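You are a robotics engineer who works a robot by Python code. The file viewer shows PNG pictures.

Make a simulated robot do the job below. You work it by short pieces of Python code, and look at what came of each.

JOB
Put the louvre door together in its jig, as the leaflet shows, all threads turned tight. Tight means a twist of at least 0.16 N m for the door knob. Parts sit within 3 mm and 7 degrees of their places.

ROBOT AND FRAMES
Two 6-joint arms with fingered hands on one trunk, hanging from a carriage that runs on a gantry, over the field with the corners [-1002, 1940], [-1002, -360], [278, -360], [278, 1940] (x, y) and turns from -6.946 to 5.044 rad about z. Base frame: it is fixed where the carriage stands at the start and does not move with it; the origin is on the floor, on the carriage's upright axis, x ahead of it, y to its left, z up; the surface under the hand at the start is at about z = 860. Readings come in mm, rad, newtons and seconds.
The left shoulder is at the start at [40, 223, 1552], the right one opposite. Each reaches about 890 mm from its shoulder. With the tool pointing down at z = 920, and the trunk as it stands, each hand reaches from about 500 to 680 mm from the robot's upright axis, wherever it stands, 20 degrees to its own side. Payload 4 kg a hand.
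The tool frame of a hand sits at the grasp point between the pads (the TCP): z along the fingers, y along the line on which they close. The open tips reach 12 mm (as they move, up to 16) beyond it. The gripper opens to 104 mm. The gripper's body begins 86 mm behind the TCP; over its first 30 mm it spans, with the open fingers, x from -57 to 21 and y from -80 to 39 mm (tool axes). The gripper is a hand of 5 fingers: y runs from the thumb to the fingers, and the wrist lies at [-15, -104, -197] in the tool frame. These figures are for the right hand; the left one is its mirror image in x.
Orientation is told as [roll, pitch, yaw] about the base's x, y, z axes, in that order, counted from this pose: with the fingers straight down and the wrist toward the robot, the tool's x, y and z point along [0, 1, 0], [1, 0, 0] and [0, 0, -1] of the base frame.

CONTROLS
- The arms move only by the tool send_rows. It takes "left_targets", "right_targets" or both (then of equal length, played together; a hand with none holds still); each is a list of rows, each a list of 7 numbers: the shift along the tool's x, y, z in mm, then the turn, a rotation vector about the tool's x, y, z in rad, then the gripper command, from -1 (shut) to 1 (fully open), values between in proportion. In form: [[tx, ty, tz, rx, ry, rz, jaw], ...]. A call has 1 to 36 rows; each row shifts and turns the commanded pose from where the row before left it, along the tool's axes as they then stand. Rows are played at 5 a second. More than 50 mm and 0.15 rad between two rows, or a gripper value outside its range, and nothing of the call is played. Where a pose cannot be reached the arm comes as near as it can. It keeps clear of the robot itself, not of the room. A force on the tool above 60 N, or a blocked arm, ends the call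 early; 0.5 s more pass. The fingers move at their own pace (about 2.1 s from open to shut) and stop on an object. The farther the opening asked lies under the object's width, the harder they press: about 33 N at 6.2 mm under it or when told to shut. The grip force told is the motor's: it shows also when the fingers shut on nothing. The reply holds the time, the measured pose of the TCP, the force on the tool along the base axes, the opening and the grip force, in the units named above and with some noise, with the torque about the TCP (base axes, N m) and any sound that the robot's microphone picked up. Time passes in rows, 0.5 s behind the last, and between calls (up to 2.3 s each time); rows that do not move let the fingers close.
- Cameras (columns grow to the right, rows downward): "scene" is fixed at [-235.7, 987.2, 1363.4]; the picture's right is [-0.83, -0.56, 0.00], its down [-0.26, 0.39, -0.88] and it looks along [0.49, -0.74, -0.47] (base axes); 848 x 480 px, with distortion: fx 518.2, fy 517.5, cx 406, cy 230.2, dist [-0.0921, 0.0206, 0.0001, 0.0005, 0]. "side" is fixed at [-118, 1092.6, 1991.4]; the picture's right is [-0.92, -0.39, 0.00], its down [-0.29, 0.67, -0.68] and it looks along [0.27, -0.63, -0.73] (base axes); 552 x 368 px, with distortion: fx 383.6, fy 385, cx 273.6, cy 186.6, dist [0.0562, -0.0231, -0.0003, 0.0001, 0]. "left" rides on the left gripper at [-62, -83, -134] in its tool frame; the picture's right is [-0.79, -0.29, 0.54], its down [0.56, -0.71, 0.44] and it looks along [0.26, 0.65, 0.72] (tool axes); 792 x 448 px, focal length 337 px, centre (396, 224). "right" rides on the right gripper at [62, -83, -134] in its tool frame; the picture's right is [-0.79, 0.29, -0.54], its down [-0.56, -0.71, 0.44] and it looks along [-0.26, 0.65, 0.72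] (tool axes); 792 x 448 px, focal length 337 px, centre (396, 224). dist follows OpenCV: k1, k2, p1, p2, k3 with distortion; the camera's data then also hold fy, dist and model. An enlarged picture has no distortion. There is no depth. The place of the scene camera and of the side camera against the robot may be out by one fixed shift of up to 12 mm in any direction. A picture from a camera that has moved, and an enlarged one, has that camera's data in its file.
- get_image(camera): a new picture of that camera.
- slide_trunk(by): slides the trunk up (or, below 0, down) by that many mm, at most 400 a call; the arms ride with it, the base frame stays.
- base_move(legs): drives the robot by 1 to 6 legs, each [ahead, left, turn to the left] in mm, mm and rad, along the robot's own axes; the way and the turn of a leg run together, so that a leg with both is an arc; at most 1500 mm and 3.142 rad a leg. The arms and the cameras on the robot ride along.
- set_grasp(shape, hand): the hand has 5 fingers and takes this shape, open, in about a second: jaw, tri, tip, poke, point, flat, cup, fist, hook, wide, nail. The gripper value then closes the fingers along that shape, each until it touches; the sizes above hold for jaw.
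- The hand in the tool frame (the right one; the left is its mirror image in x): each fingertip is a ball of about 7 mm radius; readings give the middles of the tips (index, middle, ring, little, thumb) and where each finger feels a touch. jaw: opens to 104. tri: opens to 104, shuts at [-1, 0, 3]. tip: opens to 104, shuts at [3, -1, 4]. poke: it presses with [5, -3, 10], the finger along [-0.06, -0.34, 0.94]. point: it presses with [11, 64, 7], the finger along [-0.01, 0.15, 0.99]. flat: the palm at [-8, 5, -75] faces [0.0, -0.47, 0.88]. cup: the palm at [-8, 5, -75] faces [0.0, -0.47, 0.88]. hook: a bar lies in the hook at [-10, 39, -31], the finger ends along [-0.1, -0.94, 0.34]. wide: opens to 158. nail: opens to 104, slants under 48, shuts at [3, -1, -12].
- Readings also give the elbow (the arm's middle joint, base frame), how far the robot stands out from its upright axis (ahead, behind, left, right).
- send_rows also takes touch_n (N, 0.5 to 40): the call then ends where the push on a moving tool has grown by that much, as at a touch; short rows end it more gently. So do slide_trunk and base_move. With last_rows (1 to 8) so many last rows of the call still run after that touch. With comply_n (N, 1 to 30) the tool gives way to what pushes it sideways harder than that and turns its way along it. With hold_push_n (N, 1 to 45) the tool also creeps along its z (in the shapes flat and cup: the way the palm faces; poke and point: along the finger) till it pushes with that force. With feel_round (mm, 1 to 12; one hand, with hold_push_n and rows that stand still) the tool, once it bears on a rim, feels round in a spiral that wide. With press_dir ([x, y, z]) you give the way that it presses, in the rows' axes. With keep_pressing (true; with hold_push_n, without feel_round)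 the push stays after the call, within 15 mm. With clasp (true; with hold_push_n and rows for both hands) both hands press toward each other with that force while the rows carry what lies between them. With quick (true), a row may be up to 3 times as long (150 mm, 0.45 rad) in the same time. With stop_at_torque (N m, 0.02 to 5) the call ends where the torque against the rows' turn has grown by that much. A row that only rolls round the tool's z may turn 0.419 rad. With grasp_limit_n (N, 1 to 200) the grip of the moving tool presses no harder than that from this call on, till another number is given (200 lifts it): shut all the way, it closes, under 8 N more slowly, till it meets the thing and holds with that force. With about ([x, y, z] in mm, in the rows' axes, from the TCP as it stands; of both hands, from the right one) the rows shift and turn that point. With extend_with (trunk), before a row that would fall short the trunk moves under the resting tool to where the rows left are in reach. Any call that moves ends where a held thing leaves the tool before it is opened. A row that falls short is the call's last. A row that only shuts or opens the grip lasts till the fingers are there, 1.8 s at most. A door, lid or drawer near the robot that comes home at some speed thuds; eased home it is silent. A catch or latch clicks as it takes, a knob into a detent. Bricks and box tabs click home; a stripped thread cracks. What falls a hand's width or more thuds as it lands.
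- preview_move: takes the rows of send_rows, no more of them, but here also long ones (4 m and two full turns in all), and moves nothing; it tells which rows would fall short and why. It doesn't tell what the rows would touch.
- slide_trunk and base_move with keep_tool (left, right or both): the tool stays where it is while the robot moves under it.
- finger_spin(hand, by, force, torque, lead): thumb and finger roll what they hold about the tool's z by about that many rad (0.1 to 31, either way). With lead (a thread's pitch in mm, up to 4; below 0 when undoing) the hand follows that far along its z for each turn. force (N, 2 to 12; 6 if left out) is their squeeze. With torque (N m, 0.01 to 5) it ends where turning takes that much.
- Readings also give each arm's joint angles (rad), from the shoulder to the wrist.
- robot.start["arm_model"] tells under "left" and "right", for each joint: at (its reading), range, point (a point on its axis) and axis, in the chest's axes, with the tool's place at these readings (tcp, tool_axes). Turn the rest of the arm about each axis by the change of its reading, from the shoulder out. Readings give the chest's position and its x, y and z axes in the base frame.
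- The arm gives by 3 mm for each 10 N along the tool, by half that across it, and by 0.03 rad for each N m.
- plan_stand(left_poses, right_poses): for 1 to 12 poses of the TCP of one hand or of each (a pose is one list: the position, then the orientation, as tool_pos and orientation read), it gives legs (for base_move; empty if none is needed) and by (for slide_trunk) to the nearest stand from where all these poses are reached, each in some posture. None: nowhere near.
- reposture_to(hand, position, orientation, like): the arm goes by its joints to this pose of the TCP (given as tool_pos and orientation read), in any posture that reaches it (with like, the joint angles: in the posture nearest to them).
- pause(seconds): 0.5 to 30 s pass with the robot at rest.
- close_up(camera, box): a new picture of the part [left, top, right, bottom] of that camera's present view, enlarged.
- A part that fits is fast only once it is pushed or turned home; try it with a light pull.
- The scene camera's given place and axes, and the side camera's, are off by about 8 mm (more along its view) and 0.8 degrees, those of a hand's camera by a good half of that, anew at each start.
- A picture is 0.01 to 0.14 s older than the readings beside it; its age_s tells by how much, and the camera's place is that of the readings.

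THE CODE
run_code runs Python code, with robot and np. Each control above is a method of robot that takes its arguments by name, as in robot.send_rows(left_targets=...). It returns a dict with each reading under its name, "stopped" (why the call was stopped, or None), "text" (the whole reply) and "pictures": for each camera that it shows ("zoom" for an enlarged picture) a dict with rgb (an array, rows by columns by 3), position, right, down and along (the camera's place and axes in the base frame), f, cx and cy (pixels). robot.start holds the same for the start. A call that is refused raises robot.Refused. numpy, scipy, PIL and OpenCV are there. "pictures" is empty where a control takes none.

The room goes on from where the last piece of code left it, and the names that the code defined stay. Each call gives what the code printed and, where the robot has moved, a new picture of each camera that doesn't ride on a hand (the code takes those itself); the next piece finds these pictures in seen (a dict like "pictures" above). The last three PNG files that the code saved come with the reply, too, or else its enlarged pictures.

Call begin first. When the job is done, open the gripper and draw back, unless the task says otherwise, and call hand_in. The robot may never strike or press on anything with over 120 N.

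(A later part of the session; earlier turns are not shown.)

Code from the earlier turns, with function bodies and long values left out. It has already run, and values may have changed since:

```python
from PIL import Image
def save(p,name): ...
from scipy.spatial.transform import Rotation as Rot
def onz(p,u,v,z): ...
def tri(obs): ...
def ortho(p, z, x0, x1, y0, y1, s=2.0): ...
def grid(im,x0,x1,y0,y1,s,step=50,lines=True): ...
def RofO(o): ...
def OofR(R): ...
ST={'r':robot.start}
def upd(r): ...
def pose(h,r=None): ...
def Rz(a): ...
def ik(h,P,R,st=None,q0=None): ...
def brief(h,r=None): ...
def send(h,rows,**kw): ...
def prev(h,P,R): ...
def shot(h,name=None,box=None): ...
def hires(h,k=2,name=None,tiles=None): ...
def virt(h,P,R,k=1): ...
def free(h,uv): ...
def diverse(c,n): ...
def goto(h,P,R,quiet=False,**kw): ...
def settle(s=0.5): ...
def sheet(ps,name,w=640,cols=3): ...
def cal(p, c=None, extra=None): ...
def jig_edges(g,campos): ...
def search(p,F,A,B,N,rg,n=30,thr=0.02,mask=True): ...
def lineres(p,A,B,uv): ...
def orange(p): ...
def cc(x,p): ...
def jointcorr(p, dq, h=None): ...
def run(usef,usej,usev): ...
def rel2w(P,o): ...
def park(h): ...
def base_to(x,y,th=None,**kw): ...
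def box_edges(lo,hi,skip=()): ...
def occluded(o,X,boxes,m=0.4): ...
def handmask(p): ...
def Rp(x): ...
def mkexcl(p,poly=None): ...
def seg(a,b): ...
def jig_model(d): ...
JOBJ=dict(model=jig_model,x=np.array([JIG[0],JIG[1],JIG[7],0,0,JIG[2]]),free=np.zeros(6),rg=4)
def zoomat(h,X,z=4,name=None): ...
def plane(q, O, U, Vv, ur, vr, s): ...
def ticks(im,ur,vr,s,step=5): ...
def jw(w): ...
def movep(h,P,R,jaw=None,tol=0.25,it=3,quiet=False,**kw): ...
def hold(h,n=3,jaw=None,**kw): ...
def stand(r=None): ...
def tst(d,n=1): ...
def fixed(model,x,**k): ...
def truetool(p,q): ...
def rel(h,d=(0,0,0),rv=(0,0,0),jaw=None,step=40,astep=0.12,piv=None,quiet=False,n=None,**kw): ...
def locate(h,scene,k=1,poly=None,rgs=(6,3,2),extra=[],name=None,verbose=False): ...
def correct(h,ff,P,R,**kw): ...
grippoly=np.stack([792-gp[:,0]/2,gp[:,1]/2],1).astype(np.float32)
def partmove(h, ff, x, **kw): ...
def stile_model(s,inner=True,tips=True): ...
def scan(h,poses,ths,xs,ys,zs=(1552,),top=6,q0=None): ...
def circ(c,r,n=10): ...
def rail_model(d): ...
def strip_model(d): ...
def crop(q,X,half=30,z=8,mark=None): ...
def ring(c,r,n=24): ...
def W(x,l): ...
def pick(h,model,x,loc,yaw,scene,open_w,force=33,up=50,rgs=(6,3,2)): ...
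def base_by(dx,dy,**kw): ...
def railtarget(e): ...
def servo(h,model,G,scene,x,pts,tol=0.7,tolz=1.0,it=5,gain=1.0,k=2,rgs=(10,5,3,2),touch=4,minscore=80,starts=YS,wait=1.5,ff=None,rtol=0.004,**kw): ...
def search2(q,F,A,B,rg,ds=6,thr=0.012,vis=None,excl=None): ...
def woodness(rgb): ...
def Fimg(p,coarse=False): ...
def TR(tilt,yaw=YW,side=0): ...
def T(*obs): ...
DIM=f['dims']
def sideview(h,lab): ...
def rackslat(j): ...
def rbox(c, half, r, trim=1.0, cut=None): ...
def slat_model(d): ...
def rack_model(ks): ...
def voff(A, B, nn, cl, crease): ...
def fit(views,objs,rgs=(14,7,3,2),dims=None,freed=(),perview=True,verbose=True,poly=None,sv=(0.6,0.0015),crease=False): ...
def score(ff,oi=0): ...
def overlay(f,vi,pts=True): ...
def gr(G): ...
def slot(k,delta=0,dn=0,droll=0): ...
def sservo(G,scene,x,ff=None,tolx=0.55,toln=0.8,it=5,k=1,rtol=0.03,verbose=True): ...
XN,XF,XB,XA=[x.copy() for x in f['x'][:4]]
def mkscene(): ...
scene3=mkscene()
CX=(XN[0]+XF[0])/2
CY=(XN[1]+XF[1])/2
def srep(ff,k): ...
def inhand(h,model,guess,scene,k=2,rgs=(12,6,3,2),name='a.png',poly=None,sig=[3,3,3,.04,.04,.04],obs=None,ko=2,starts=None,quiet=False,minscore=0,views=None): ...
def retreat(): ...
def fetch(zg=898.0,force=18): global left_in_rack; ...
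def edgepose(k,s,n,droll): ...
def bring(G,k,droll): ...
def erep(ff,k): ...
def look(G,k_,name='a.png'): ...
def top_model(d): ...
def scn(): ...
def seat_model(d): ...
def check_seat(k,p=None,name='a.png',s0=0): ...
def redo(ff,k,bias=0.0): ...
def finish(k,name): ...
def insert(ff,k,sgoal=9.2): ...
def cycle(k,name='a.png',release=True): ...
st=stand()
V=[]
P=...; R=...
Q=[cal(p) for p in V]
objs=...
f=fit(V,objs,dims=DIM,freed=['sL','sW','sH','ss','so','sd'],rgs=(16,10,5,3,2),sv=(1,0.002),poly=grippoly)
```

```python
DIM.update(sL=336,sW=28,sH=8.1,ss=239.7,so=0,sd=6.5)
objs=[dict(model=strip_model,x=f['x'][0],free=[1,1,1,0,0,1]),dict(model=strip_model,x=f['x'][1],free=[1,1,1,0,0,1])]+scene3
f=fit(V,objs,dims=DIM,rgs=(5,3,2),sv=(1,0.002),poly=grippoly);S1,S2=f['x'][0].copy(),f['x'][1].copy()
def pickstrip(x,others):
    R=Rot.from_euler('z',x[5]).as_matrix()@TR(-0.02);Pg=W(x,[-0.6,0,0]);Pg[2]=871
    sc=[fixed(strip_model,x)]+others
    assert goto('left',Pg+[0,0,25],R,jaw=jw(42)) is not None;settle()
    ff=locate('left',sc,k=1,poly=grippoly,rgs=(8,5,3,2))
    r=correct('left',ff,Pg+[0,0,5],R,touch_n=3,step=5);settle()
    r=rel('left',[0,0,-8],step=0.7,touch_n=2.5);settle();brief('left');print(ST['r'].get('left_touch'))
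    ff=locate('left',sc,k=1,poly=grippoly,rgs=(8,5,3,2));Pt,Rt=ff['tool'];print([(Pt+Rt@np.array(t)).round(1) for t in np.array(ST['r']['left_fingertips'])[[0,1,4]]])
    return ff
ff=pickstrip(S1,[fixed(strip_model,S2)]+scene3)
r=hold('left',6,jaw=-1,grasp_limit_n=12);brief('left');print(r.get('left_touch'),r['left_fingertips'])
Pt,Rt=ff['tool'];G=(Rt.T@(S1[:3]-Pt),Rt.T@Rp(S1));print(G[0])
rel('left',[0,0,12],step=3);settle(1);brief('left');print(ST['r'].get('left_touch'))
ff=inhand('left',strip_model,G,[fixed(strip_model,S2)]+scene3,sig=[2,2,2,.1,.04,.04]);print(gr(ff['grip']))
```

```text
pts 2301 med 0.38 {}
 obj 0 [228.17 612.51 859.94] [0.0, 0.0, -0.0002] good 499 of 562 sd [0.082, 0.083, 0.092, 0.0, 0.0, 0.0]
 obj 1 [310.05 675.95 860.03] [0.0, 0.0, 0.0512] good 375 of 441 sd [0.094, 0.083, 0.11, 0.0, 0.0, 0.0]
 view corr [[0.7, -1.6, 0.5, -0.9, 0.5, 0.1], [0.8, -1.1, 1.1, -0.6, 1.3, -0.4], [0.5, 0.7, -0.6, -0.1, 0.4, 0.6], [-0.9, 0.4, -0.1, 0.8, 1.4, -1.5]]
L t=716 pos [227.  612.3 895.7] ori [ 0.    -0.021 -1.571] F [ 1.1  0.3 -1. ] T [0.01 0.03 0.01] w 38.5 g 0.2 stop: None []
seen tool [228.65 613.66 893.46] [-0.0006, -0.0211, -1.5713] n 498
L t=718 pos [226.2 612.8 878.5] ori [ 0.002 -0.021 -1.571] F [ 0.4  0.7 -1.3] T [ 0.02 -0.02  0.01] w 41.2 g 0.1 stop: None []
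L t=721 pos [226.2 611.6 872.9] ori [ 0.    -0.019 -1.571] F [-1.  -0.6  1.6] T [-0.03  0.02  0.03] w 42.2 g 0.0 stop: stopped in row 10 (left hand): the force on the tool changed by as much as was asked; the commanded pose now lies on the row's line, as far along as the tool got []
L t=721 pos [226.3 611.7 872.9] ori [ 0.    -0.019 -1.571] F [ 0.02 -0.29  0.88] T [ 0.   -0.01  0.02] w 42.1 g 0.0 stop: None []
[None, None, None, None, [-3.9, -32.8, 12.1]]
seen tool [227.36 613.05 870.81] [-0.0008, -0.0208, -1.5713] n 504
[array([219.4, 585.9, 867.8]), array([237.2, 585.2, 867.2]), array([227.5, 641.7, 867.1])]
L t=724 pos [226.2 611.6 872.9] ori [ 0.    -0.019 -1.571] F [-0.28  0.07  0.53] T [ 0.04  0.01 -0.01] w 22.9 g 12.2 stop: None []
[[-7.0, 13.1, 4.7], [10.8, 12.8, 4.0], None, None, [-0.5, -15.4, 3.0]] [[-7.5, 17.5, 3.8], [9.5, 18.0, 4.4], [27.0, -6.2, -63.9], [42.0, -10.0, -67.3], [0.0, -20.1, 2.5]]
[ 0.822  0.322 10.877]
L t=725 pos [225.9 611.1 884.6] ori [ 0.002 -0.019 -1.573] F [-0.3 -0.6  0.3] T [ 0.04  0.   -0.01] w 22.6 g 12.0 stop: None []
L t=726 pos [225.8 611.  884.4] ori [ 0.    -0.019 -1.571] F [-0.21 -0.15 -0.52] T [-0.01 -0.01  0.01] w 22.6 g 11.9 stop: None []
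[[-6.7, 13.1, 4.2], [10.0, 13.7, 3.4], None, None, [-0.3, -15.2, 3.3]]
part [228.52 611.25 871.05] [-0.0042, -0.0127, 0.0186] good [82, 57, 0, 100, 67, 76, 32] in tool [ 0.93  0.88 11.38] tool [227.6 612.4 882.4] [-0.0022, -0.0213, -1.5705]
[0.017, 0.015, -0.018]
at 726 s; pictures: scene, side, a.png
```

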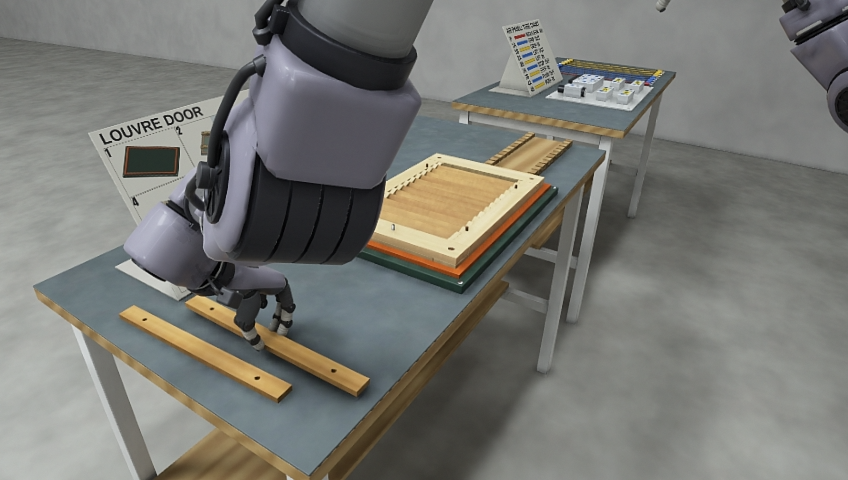

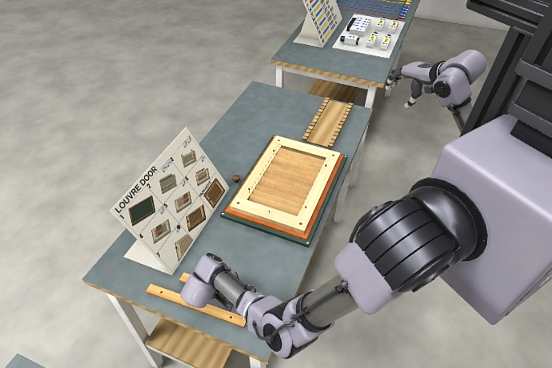

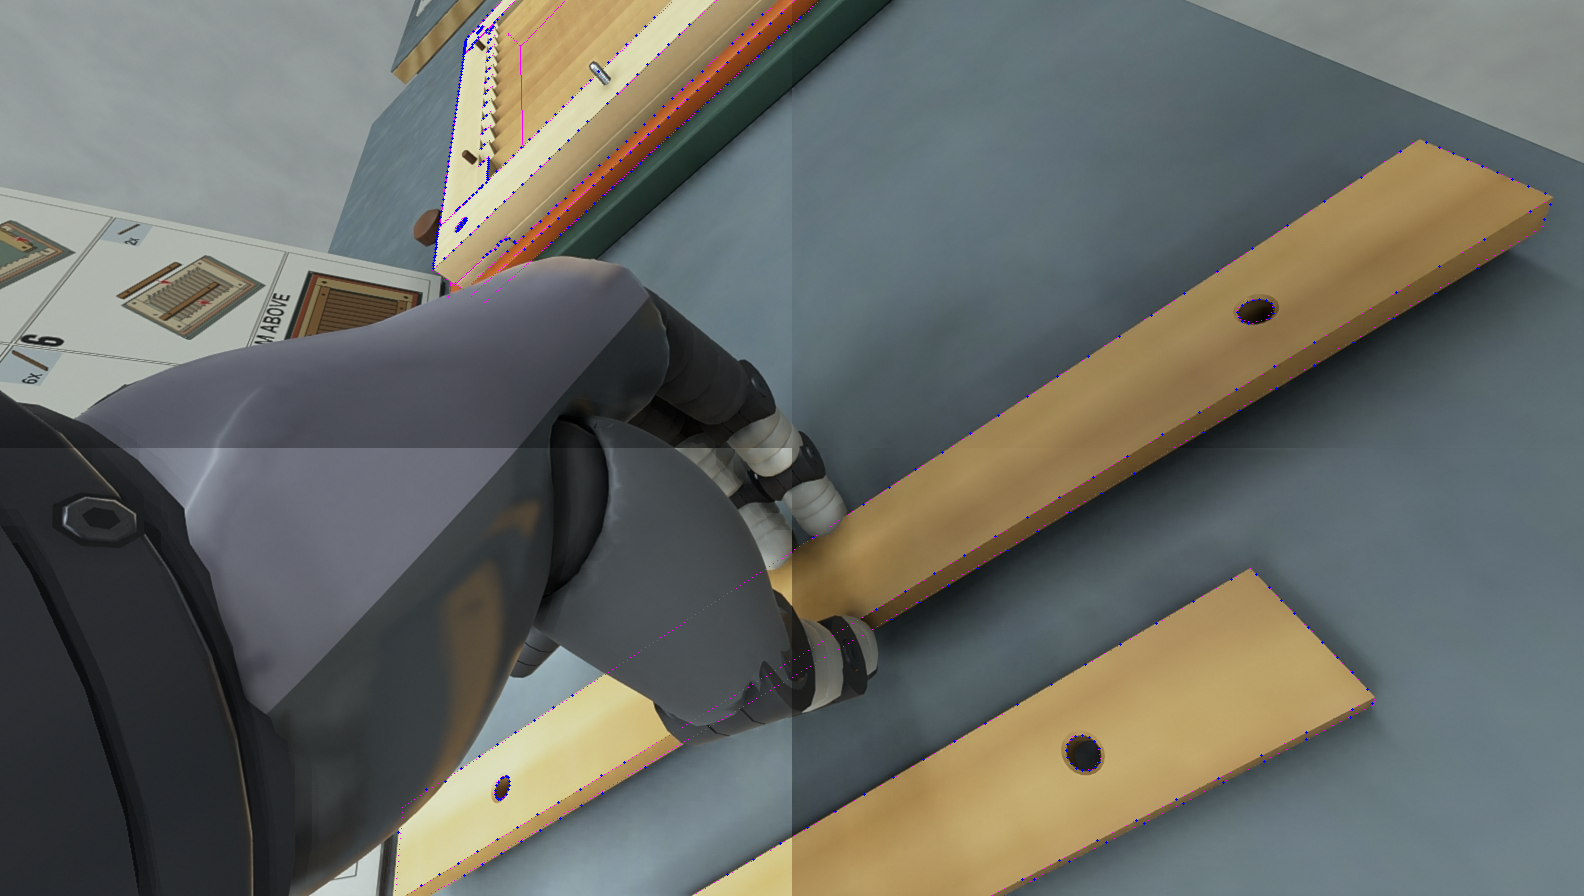

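```python
G=ff['grip']
def striptarget(s):
    x=XN if s>0 else XF;return np.r_[W(x,[s*8.5,0,28.1]),0,0,np.pi/2+x[5]]
TS={1:striptarget(1),-1:striptarget(-1)};print(TS)
st=stand()
for a,b in((480,330),(500,380),(460,400),(520,300)):
    stt=np.r_[np.array([348,89,0])-Rz(-0.6)@[a,b,0],-0.6];stt[2]=1552
    print(a,b,[ik('left',[348,89,z],RofO([0,0,y]),stt,[0.2,0.3,0,1.1,0,-0.8,0])[0].round(2) for z,y in((960,-1.57),(960,0),(915,0))])
rel('left',[0,0,80],step=8)
base_by(0,-400);settle(1);brief('left');print(ST['r'].get('left_touch'))
```

```text
{1: array([118.299,  88.867, 906.15 ,   0.   ,   0.   ,   1.569]), -1: array([347.98 ,  88.993, 906.15 ,   0.   ,   0.   ,   1.57 ])}
480 330 [array([ 0.21,  0.33,  0.  ,  1.29,  0.92, -1.22, -1.19]), array([ 0.03,  0.01,  0.  ,  1.38, -0.44, -0.91,  0.78]), array([ 0.07,  0.01,  0.  ,  1.18, -0.5 , -0.76,  0.89])]
500 380 [array([ 0.34,  0.4 ,  0.  ,  1.06,  1.01, -1.22, -1.32]), array([ 0.1 ,  0.12,  0.  ,  1.29, -0.32, -0.88,  0.76]), array([ 0.14,  0.11,  0.  ,  1.08, -0.39, -0.71,  0.84])]
460 400 [array([ 0.2 ,  0.48,  0.  ,  1.21,  1.1 , -1.21, -1.29]), array([-0.02,  0.18,  0.  ,  1.42, -0.26, -0.89,  0.76]), array([ 0.02,  0.16,  0.  ,  1.22, -0.32, -0.73,  0.82])]
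520 300 [array([ 0.33,  0.24,  0.  ,  1.15,  0.83, -1.21, -1.21]), array([ 0.15, -0.05,  0.  ,  1.23, -0.52, -0.89,  0.82]), array([ 0.19, -0.04,  0.  ,  1.01, -0.6 , -0.74,  0.95])]
L t=728 pos [225.5 610.1 963.9] ori [ 0.002 -0.019 -1.571] F [ 0.6  0.  -1.4] T [-0.02 -0.03 -0.01] w 22.0 g 11.6 stop: None []
stand [-329.     187.1   1553.7     -0.601] None
L t=732 pos [224.3 210.6 964.2] ori [-0.001 -0.019 -1.577] F [ 0.16 -0.16 -0.69] T [ 0.   -0.03 -0.02] w 22.8 g 12.1 stop: None []
[[-7.0, 13.1, 3.7], [10.5, 13.5, 3.5], None, None, [0.1, -14.1, 4.8]]
at 732 s; pictures: scene, side
```

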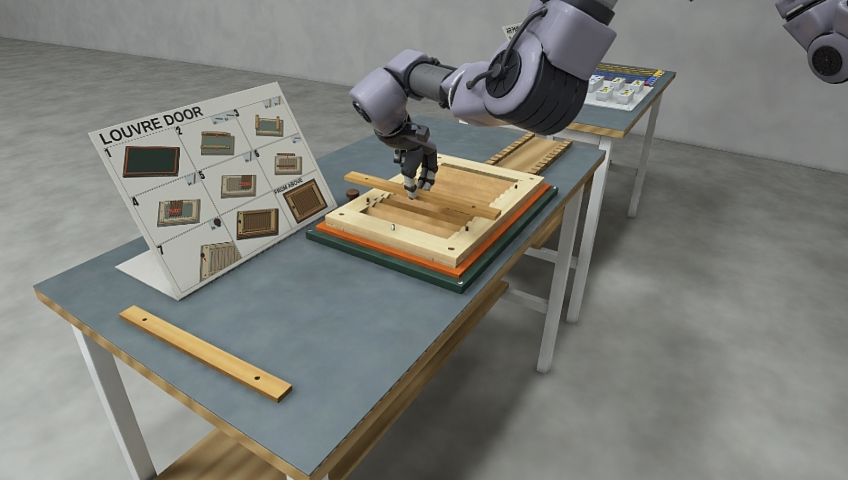

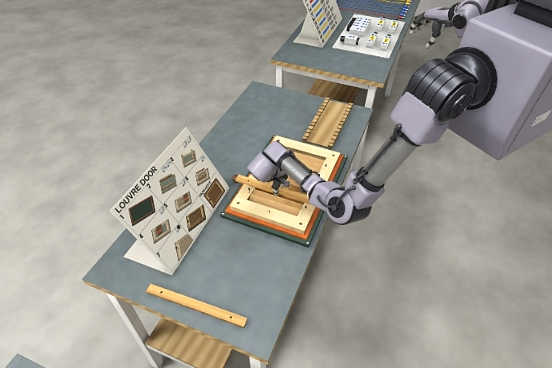

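```python
def turn_over_jig():
    base_to(-400,30,-0.6)
    assert goto('left',[222,89,960],Rz(np.pi/2)@TR(-0.02),step=10,astep=0.06) is not None;settle(1)
turn_over_jig()
P,R=pose('left');base_by(TS[-1][0]-P[0],TS[-1][1]-P[1]);settle(2)
scene4=[fixed(stile_model(1,inner=False),XN,rg=5),fixed(stile_model(-1,inner=False),XF,rg=5),JOBJ,fixed(rail_model,XB,rg=5),fixed(rail_model,XA,rg=5)]
def slab_model(d): return [seg([0,0,-50],[1,0,-50])],[([-111,-168,0],[111,168,25])]
scene4.append(fixed(slab_model,[CX,CY,878.05,0,0,0]))
ff=inhand('left',strip_model,G,scene4,sig=[2,2,2,.1,.04,.04],starts=[np.zeros(6),[0,0,0,0,.03,0],[0,0,0,0,-.03,0],[0,0,0,0,0,.03],[0,0,0,0,0,-.03]]);print(gr(ff['grip']))
```

```text
stand [-397.7   34.4 1551.7   -0.6] None
L t=739 pos [214.8  83.8 962. ] ori [-0.003 -0.022 -0.185] F [ 0.  -0.3  0.2] T [0.03 0.   0.01] w 8.8 g 0.1 stop: stopped in row 26 (left hand): the held thing left the tool; the commanded pose is now the measured one []
stand [-266.5   37.8 1553.    -0.6] None
part [347.17  92.09 947.35] [0.0465, -0.013, 1.4079] good [21, 0, 41, 2, 10, 27, 0] in tool [ 1.31  1.15 11.79] tool [345.5  91.1 959.1] [-0.0032, -0.0242, -0.186]
[0.071, 0.016, -0.023]
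at 744 s; pictures: scene, side, a.png
```

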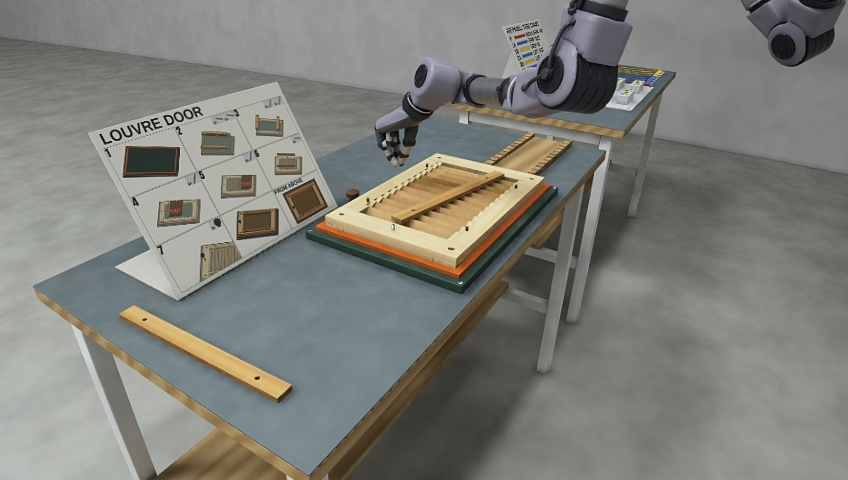

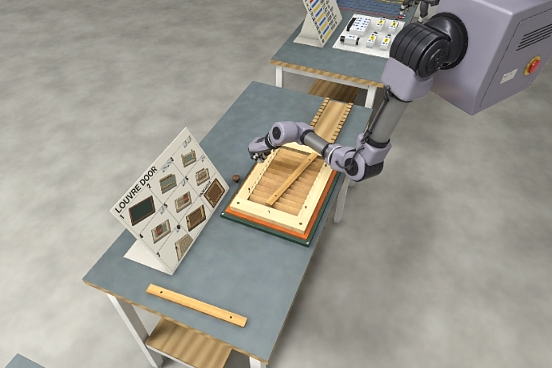

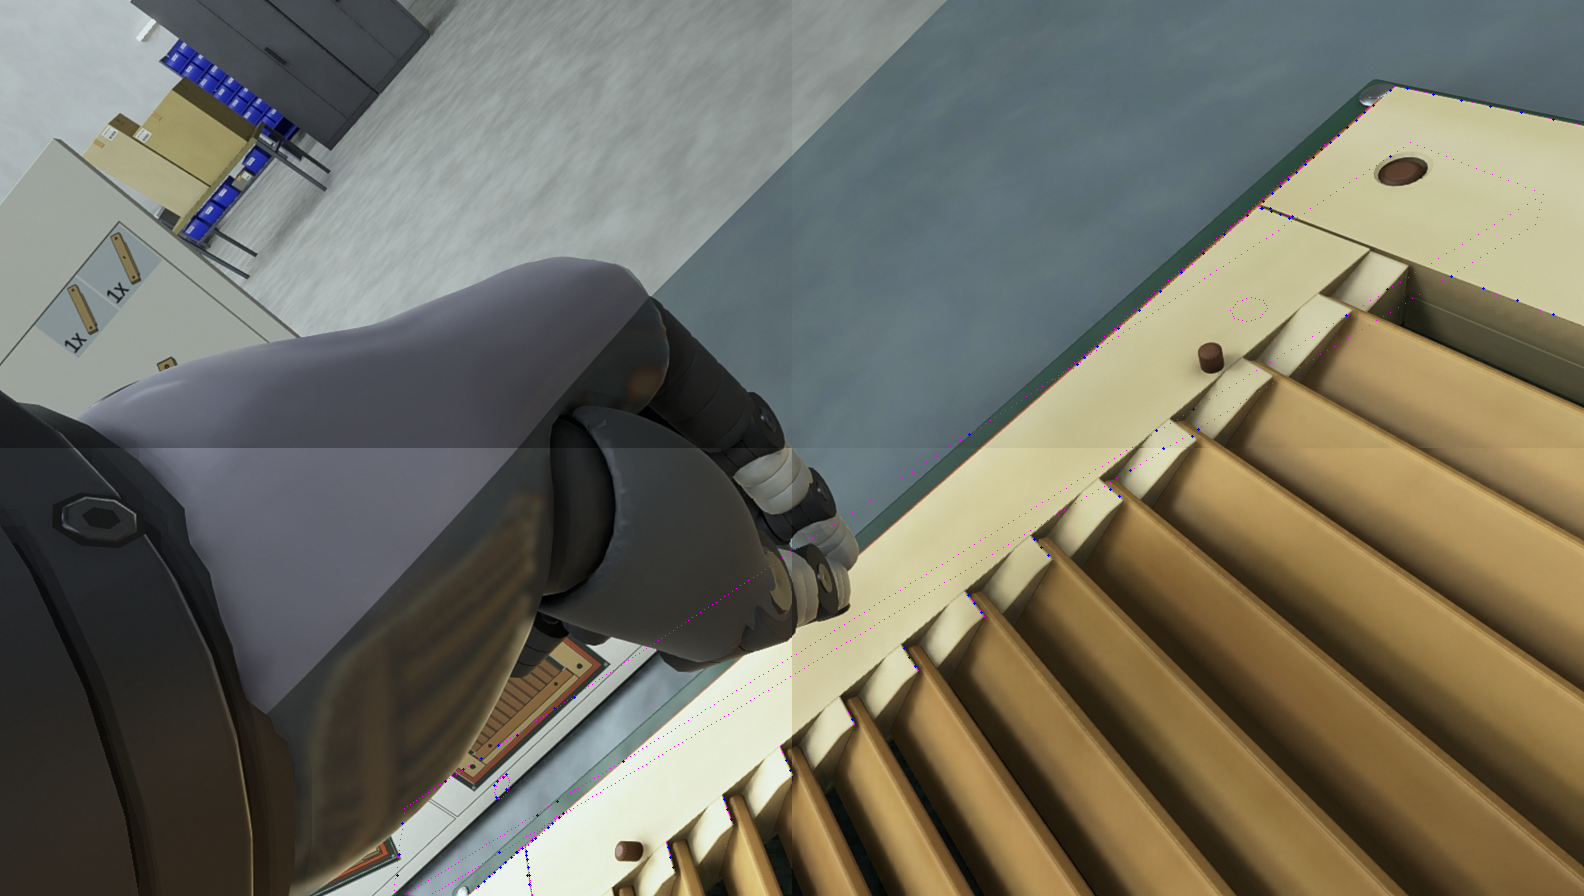

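```python
goto('left',[330,120,1060],[0,0,-0.2],jaw=jw(44));base_to(-380,60,-0.6)
V=[]
for P,o in (([230,150,1070],[-0.3,0.35,-0.2]),([200,90,990],[0,0,-0.3])):
    if goto('left',P,o) is None: continue
    settle();V.append(hires('left',2))
save(V[0],'a.png')
Image.fromarray(grid(ortho(cal(V[0]),913,70,400,-150,330,3),70,400,-150,330,3,20,False)).save('b.png')
```

```text
L t=745 pos [ 329.3  119.3 1059.6] ori [-0.003 -0.004 -0.203] F [-0.4  0.1  0.1] T [ 0.01 -0.02 -0.06] w 41.6 g 0.2 stop: None []
stand [-380.4   60.  1553.7   -0.6] None
L t=747 pos [ 229.1  151.3 1071.4] ori [-0.302  0.354 -0.203] F [-0.6 -0.1  0.7] T [-0.01 -0.02 -0.04] w 43.4 g 0.0 stop: None []
L t=749 pos [198.4  90.2 989.7] ori [ 0.    -0.003 -0.295] F [0.1 0.5 0.1] T [-0.04 -0.01  0.04] w 43.4 g 0.1 stop: None []
at 750 s; pictures: scene, side, a.png, b.png
```

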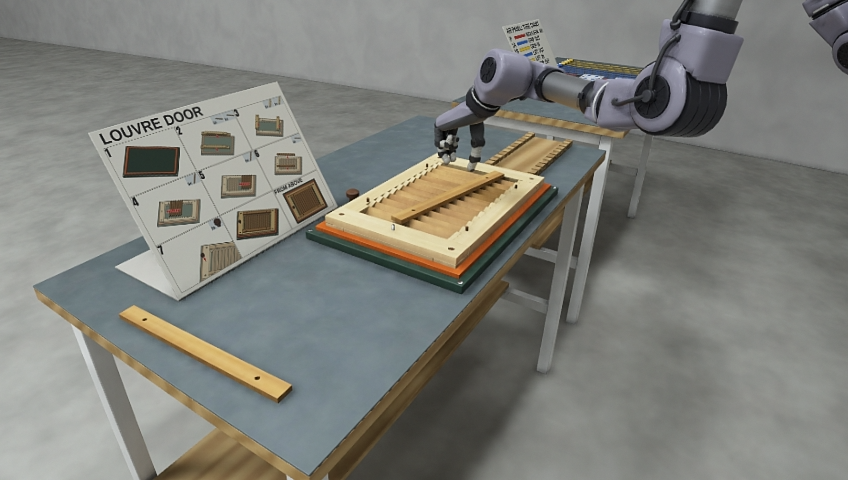

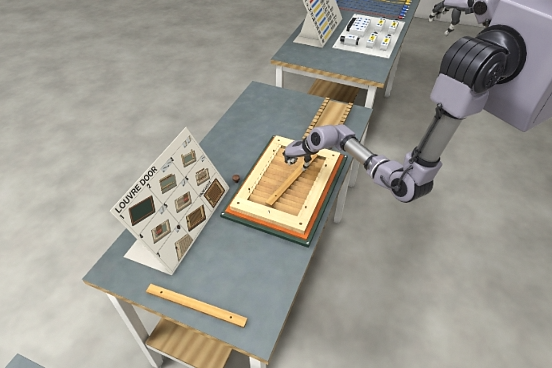

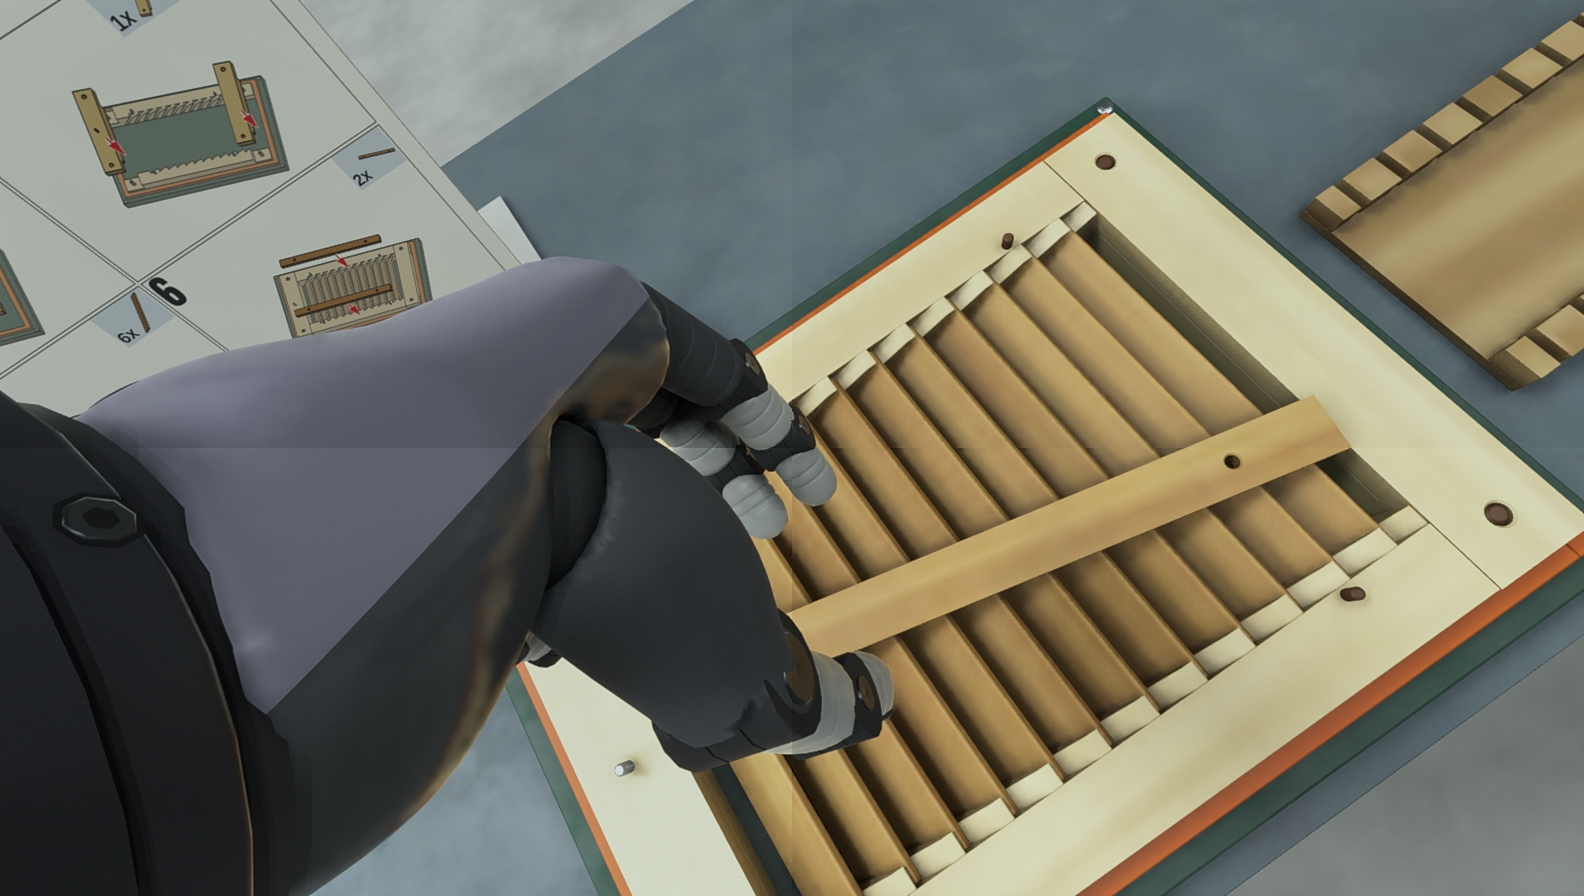

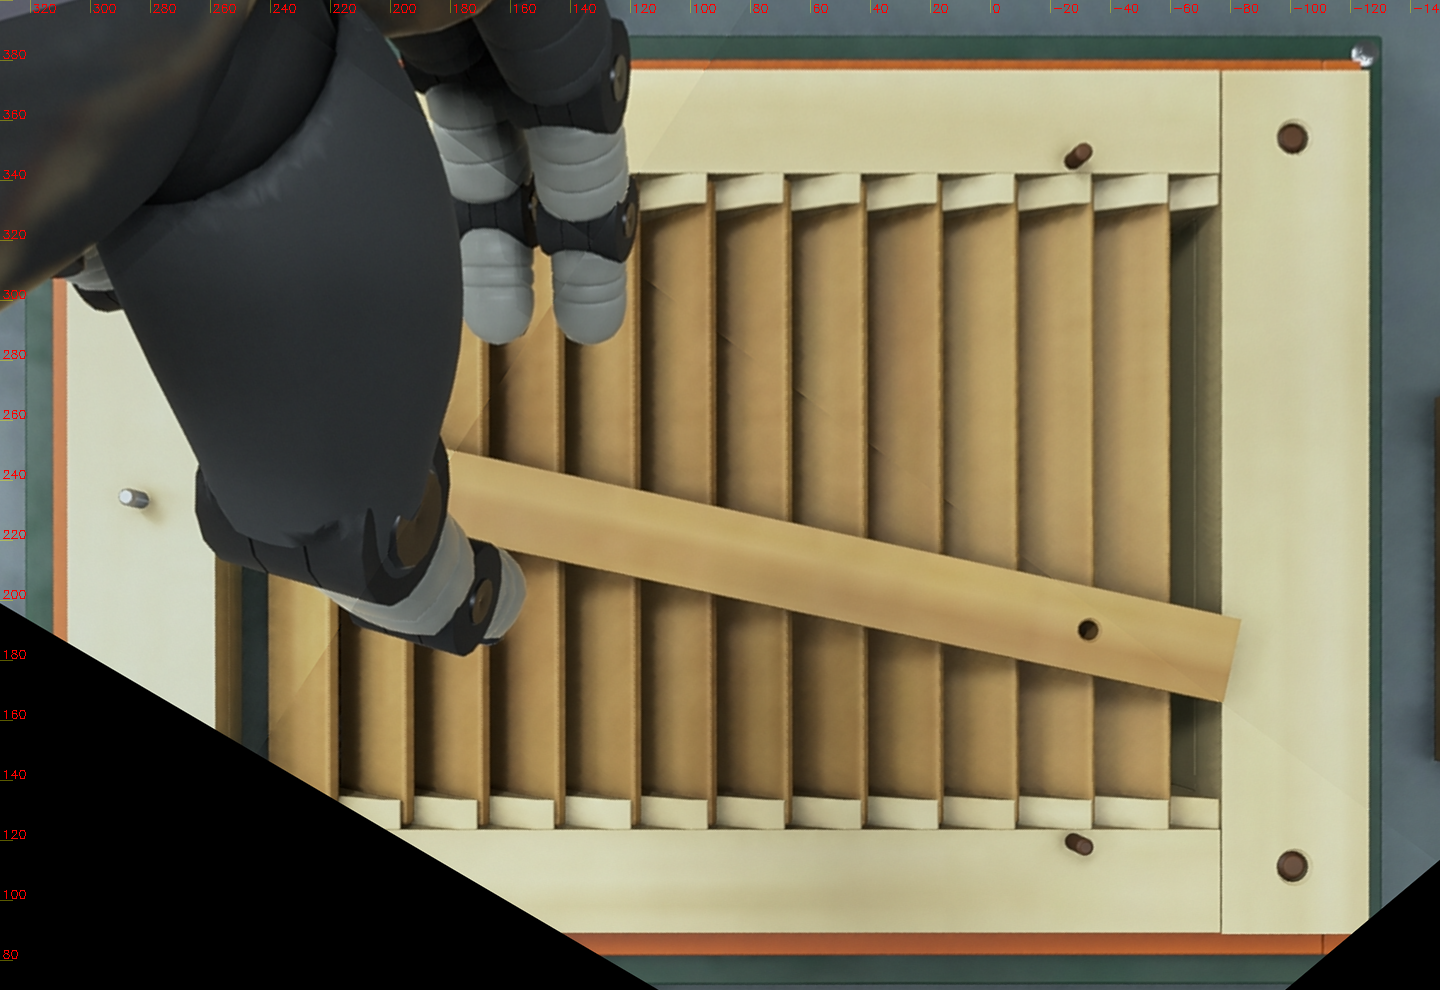

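```python
x0=np.array([214.5,84,905.3,0,0,1.363])
f=fit(V,[dict(model=strip_model,x=x0,free=np.ones(6),wood=False)]+scene4,dims=DIM,rgs=(12,6,3,2),sv=(1.2,0.002),poly=grippoly);SX=f['x'][0]
Image.fromarray(overlay(f,1)).save('a.png')
yaw=SX[5]-np.pi/2;R=Rz(yaw+np.pi/2)@TR(-0.02)
t=(96.3-SX[1])/np.sin(SX[5]);Pg=W(SX,[t,0,0]);print(t,Pg)
goto('left',[Pg[0],Pg[1],935],R,jaw=jw(40));settle()
sc=[fixed(strip_model,SX,wood=False)]+scene4
ff=locate('left',sc,k=1,poly=grippoly,rgs=(6,3,2));Pt,Rt=ff['tool'];print([(Pt+Rt@np.array(t)).round(1) for t in np.array(ST['r']['left_fingertips'])[[0,1,4]]])
```

```text
pts 837 med 0.2 {}
 obj 0 [215.09  85.31 906.08] [-0.0106, 0.008, 1.3579] good 223 of 250 sd [0.042, 0.076, 0.069, 0.003, 0.001, 0.0]
 view corr [[0.8, 0.6, 1.7, 1.1, 1.5, 0.5], [-0.2, 1.0, 0.1, -0.1, -0.9, -0.9]]
11.248838385501617 [217.471  96.3   905.992]
L t=751 pos [218.2  96.  936.8] ori [-0.003 -0.019 -0.215] F [-0.8 -0.8  0.8] T [0.01 0.   0.  ] w 39.2 g 0.0 stop: None []
seen tool [217.77  96.99 933.86] [-0.0045, -0.0186, -0.2139] n 244
[array([242.5,  83.3, 930.2]), array([246.3, 100.8, 930.1]), array([190.2, 102.9, 930.1])]
at 751 s; pictures: scene, side, a.png
```

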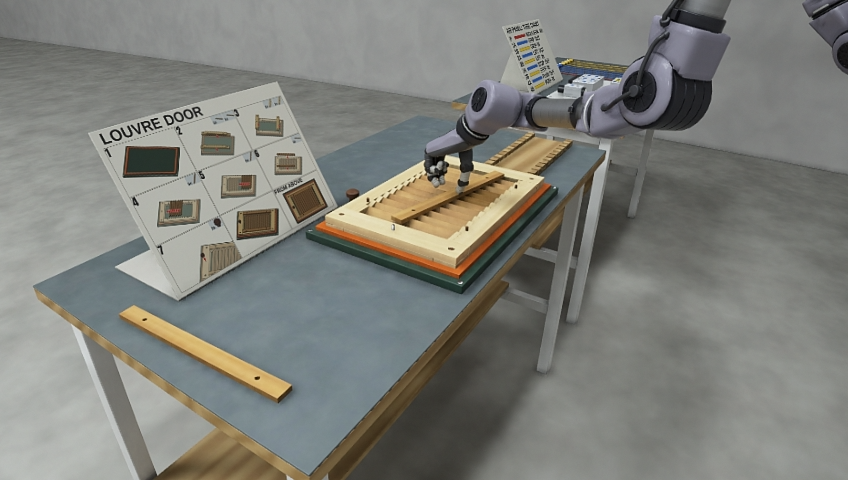

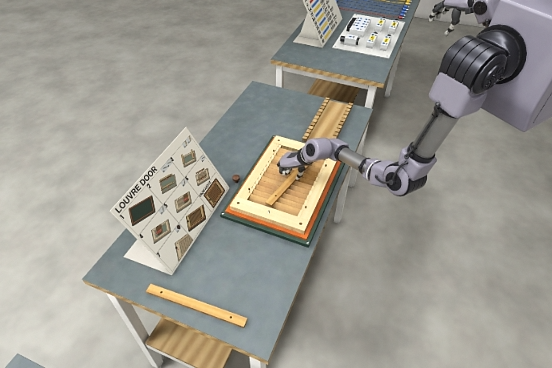

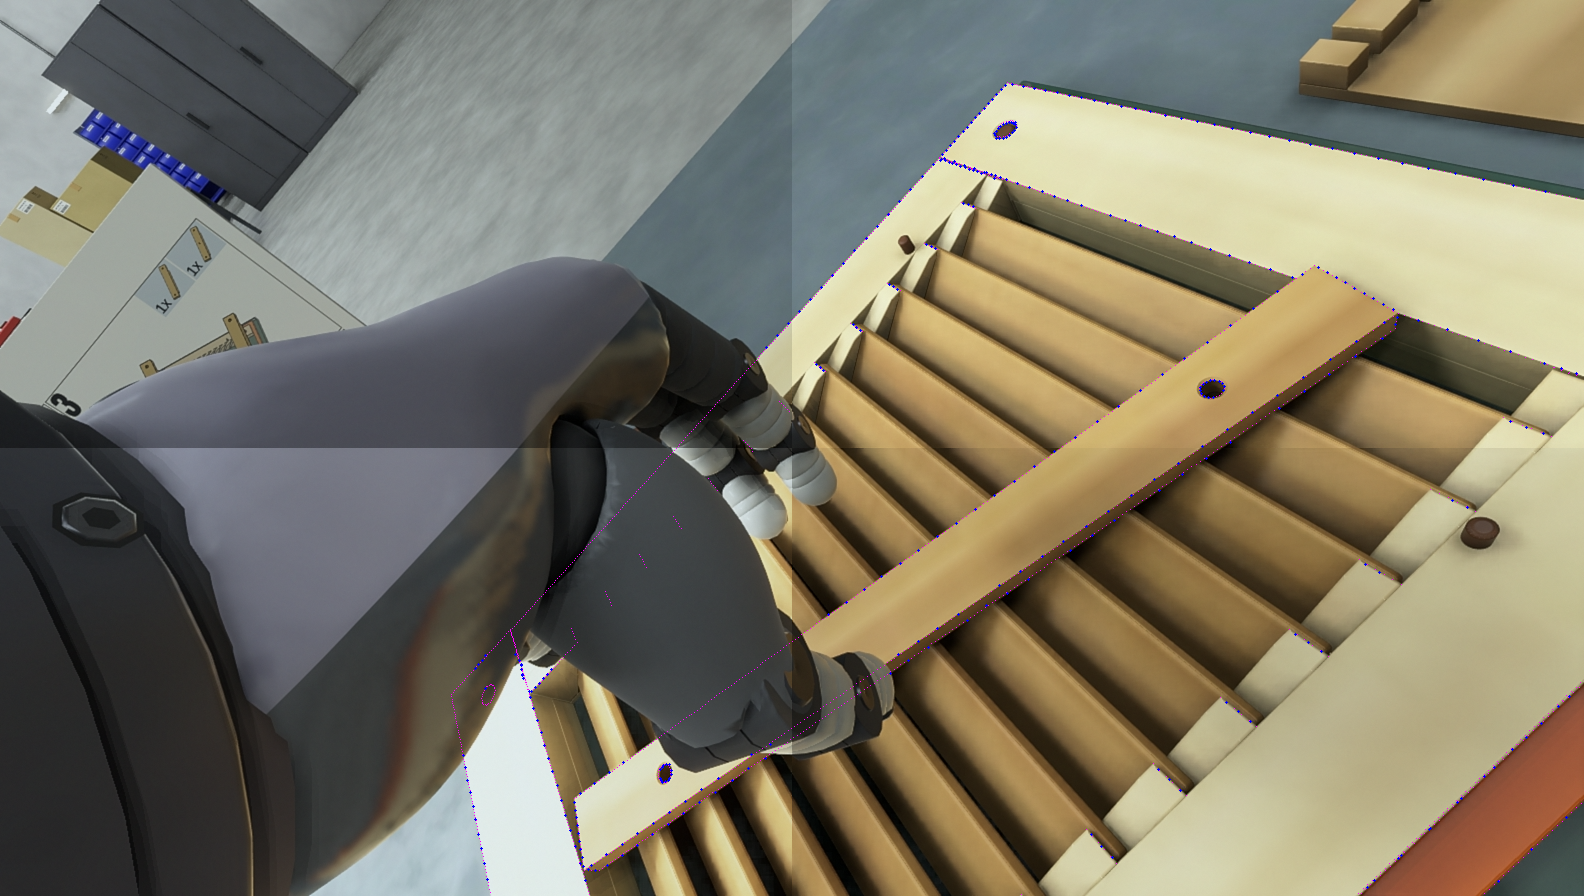

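```python
r=rel('left',np.array([Pg[0],Pg[1]+0.5,918])-Pt,step=4,touch_n=2.5);settle()
ff=locate('left',sc,k=1,poly=grippoly,rgs=(6,3,2));Pt,Rt=ff['tool']
r=rel('left',np.array([Pg[0],Pg[1]+0.5,912])-Pt,step=0.8,touch_n=2);settle();print(ST['r'].get('left_touch'))
ff=locate('left',sc,k=1,poly=grippoly,rgs=(6,3,2));Pt,Rt=ff['tool']
r=hold('left',6,jaw=-1,grasp_limit_n=20);brief('left');print(r.get('left_touch'),r['left_fingertips'])
G=(Rt.T@(SX[:3]-Pt),Rt.T@Rp(SX));print(G[0])
rel('left',[0,0,20],step=3);settle(1.5);print(ST['r'].get('left_touch'))
SST=[np.zeros(6),[0,0,0,0,.03,0],[0,0,0,0,-.03,0],[0,0,0,0,0,.03],[0,0,0,0,0,-.03]]
ff=inhand('left',strip_model,G,scene4,sig=[2,2,2,.1,.04,.04],starts=SST);print(gr(ff['grip']))
```

```text
L t=752 pos [219.2  95.4 920.1] ori [-0.003 -0.019 -0.215] F [-0.1  1.   1.1] T [-0.03 -0.02  0.03] w 39.3 g 0.1 stop: None []
seen tool [216.56  96.65 918.11] [-0.0044, -0.0177, -0.2138] n 224
L t=755 pos [219.3  96.5 912.6] ori [-0.006 -0.019 -0.214] F [ 0.2 -0.2  0.1] T [0.   0.   0.02] w 39.3 g 0.0 stop: None []
None
seen tool [217.89  97.35 911.77] [-0.0044, -0.0181, -0.2137] n 192
L t=758 pos [219.4  95.4 912.6] ori [-0.003 -0.018 -0.215] F [ 0.09 -0.18  0.06] T [0.01 0.   0.  ] w 19.9 g 19.6 stop: None []
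[[-7.1, 12.9, 5.3], [8.9, 12.2, 3.6], None, None, [0.8, -16.7, 2.8]] [[-6.7, 17.6, 4.2], [10.4, 17.4, 4.8], [26.6, -6.3, -64.8], [42.1, -7.6, -68.6], [0.9, -19.8, 3.6]]
[-12.343  -0.28    5.737]
L t=759 pos [219.6  96.  933.2] ori [-0.002 -0.019 -0.215] F [-0.3  0.4  0.1] T [0.   0.   0.01] w 19.8 g 19.9 stop: None []
[[-7.4, 12.1, 3.4], [9.5, 11.3, 2.8], None, None, [-0.8, -16.1, 2.9]]
part [214.96  86.53 926.7 ] [0.0342, 0.0124, 1.3755] good [94, 7, 46, 0, 3, 32, 0] in tool [-10.99  -0.84   5.08] tool [218.   97.1 931.7] [-0.0043, -0.0196, -0.2139]
[0.054, -0.008, -0.019]
at 761 s; pictures: scene, side, a.png
```

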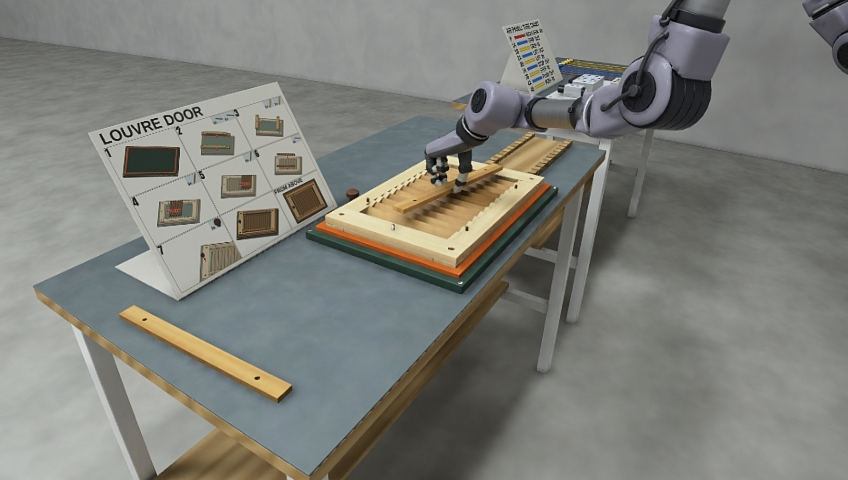

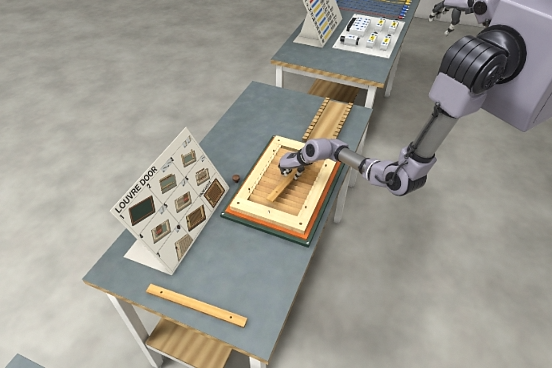

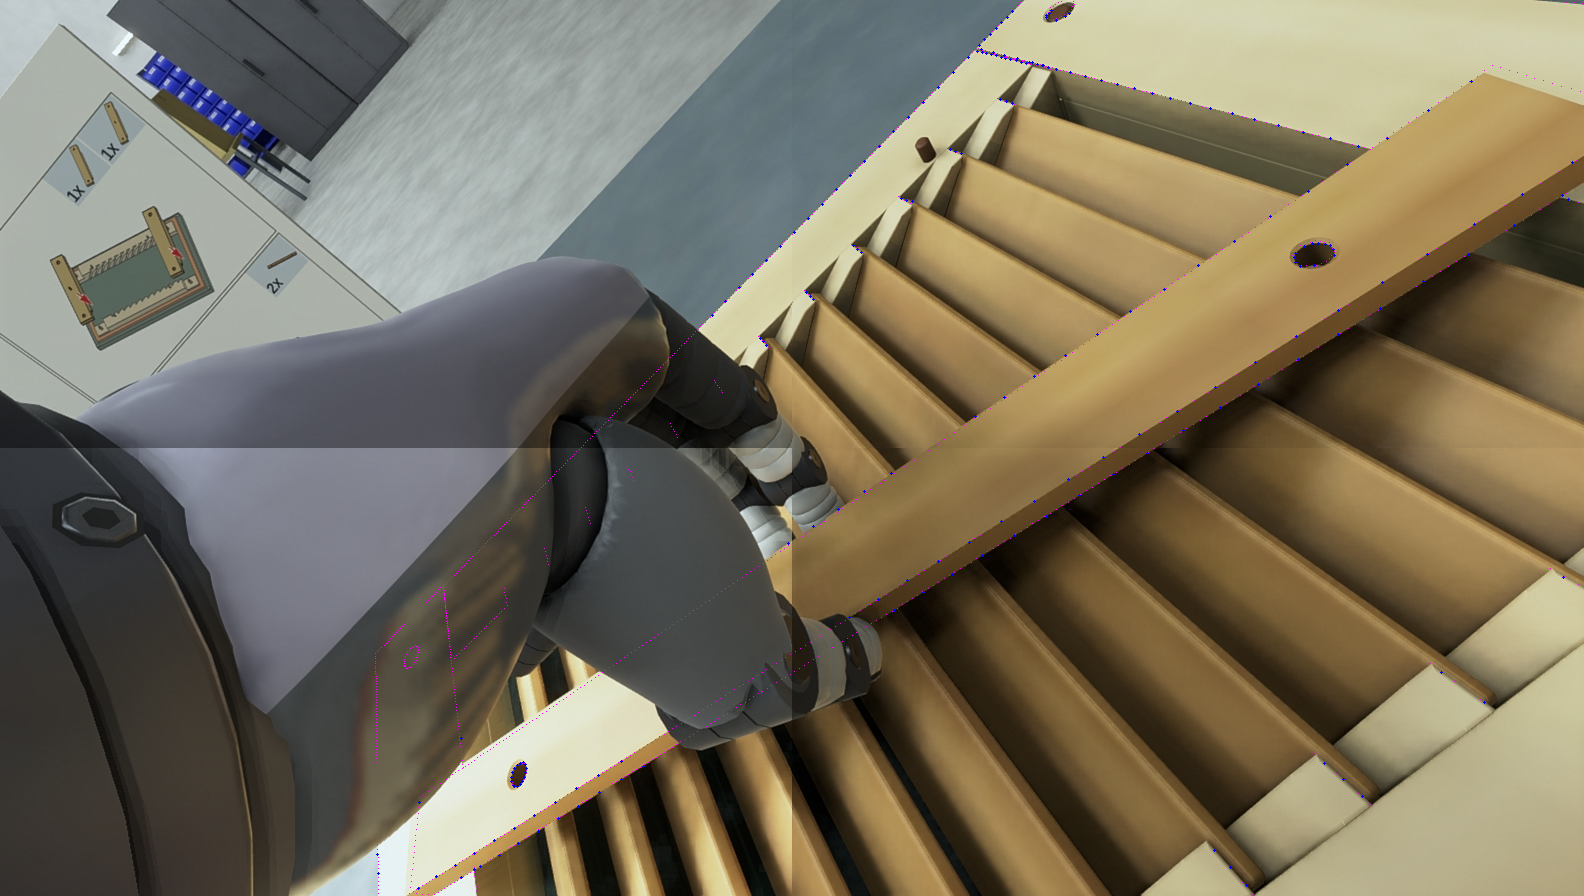

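```python
WOOD={'v':True}
def inhand(h,model,guess,scene,k=2,rgs=(12,6,3,2),name='a.png',poly=None,sig=[3,3,3,.04,.04,.04],obs=None,ko=2,starts=None,quiet=False,minscore=0,views=None):
    if views is None:
        views=[hires(h,k) if k>1 else shot(h)]
        if obs: views.append(hires(obs,ko) if ko>1 else shot(obs))
    p=views[0];P,R=truetool(p,cal(p));best=None
    for s in(starts or [np.zeros(6)]):
        s=np.array(s,float)
        x=np.r_[P+R@(guess[0]+s[:3]),Rot.from_matrix(R@Rot.from_rotvec(s[3:]).as_matrix()@guess[1]).as_euler('xyz')]
        ff=fit(views,[dict(model=model,x=x,free=np.ones(6),sig=sig,ds=4,wood=WOOD['v'])]+scene,dims=DIM,rgs=rgs,verbose=False,sv=(1.2,0.002),poly=grippoly if poly is None else poly)
        ff['score']=score(ff)
        if best is None or ff['score']>best['score']: best=ff
        if minscore and best['score']>=minscore: break
    ff=best;Pt,Rt=truetool(p,ff['Q'][0]);x=ff['x'][0];ff['tool']=(Pt,Rt);ff['grip']=(Rt.T@(x[:3]-Pt),Rt.T@Rp(x));ff['views']=views
    ff['ok']=ff['score']>=minscore
    if not quiet: print('part',x[:3].round(2),x[3:].round(4).tolist(),'good',ff['good'],'in tool',ff['grip'][0].round(2),'tool',Pt.round(1),OofR(Rt).round(4).tolist())
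    if name: Image.fromarray(overlay(ff,0)).save(name)
    return ff
WOOD['v']=False;vw=ff['views']
for s in([0,0,0,0,0,0],[2,0,0,0,0,0],[-2,0,0,0,0,0],[0,1,2,0,0,0]):
    f1=inhand('left',strip_model,G,scene4,sig=[2,2,2,.1,.04,.04],starts=[s],views=vw,rgs=(16,10,6,3,2),name=None)
ff=inhand('left',strip_model,G,scene4,sig=[2,2,2,.1,.04,.04],starts=[[0,0,0,0,0,0],[2,0,0,0,0,0],[0,1,2,0,0,0]],views=vw,rgs=(16,10,6,3,2));print(gr(ff['grip']))
```

```text
part [215.68  84.73 925.79] [-0.0032, -0.0099, 1.3878] good [75, 8, 46, 0, 3, 29, 0] in tool [-12.59   0.22   6.02] tool [218.   97.1 931.8] [-0.0043, -0.0195, -0.2138]
part [215.81  84.94 925.75] [0.0001, -0.0078, 1.3868] good [78, 9, 41, 0, 3, 31, 0] in tool [-12.36   0.2    6.08] tool [218.1  97.1 931.8] [-0.0043, -0.019, -0.2136]
part [213.7   80.94 927.25] [0.0375, 0.0149, 1.3746] good [70, 10, 40, 0, 3, 31, 0] in tool [-16.74  -1.02   4.58] tool [218.2  97.1 931.8] [-0.0043, -0.0189, -0.2138]
part [217.41  83.52 922.88] [-0.0278, 0.0009, 1.3816] good [61, 9, 45, 0, 3, 32, 0] in tool [-13.37   2.16   8.97] tool [218.   97.1 931.8] [-0.0043, -0.0196, -0.2137]
part [215.81  84.94 925.75] [0.0001, -0.0078, 1.3868] good [78, 9, 41, 0, 3, 31, 0] in tool [-12.36   0.2    6.08] tool [218.1  97.1 931.8] [-0.0043, -0.019, -0.2136]
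[0.019, 0.012, -0.03]
at 761 s; pictures: a.png
```

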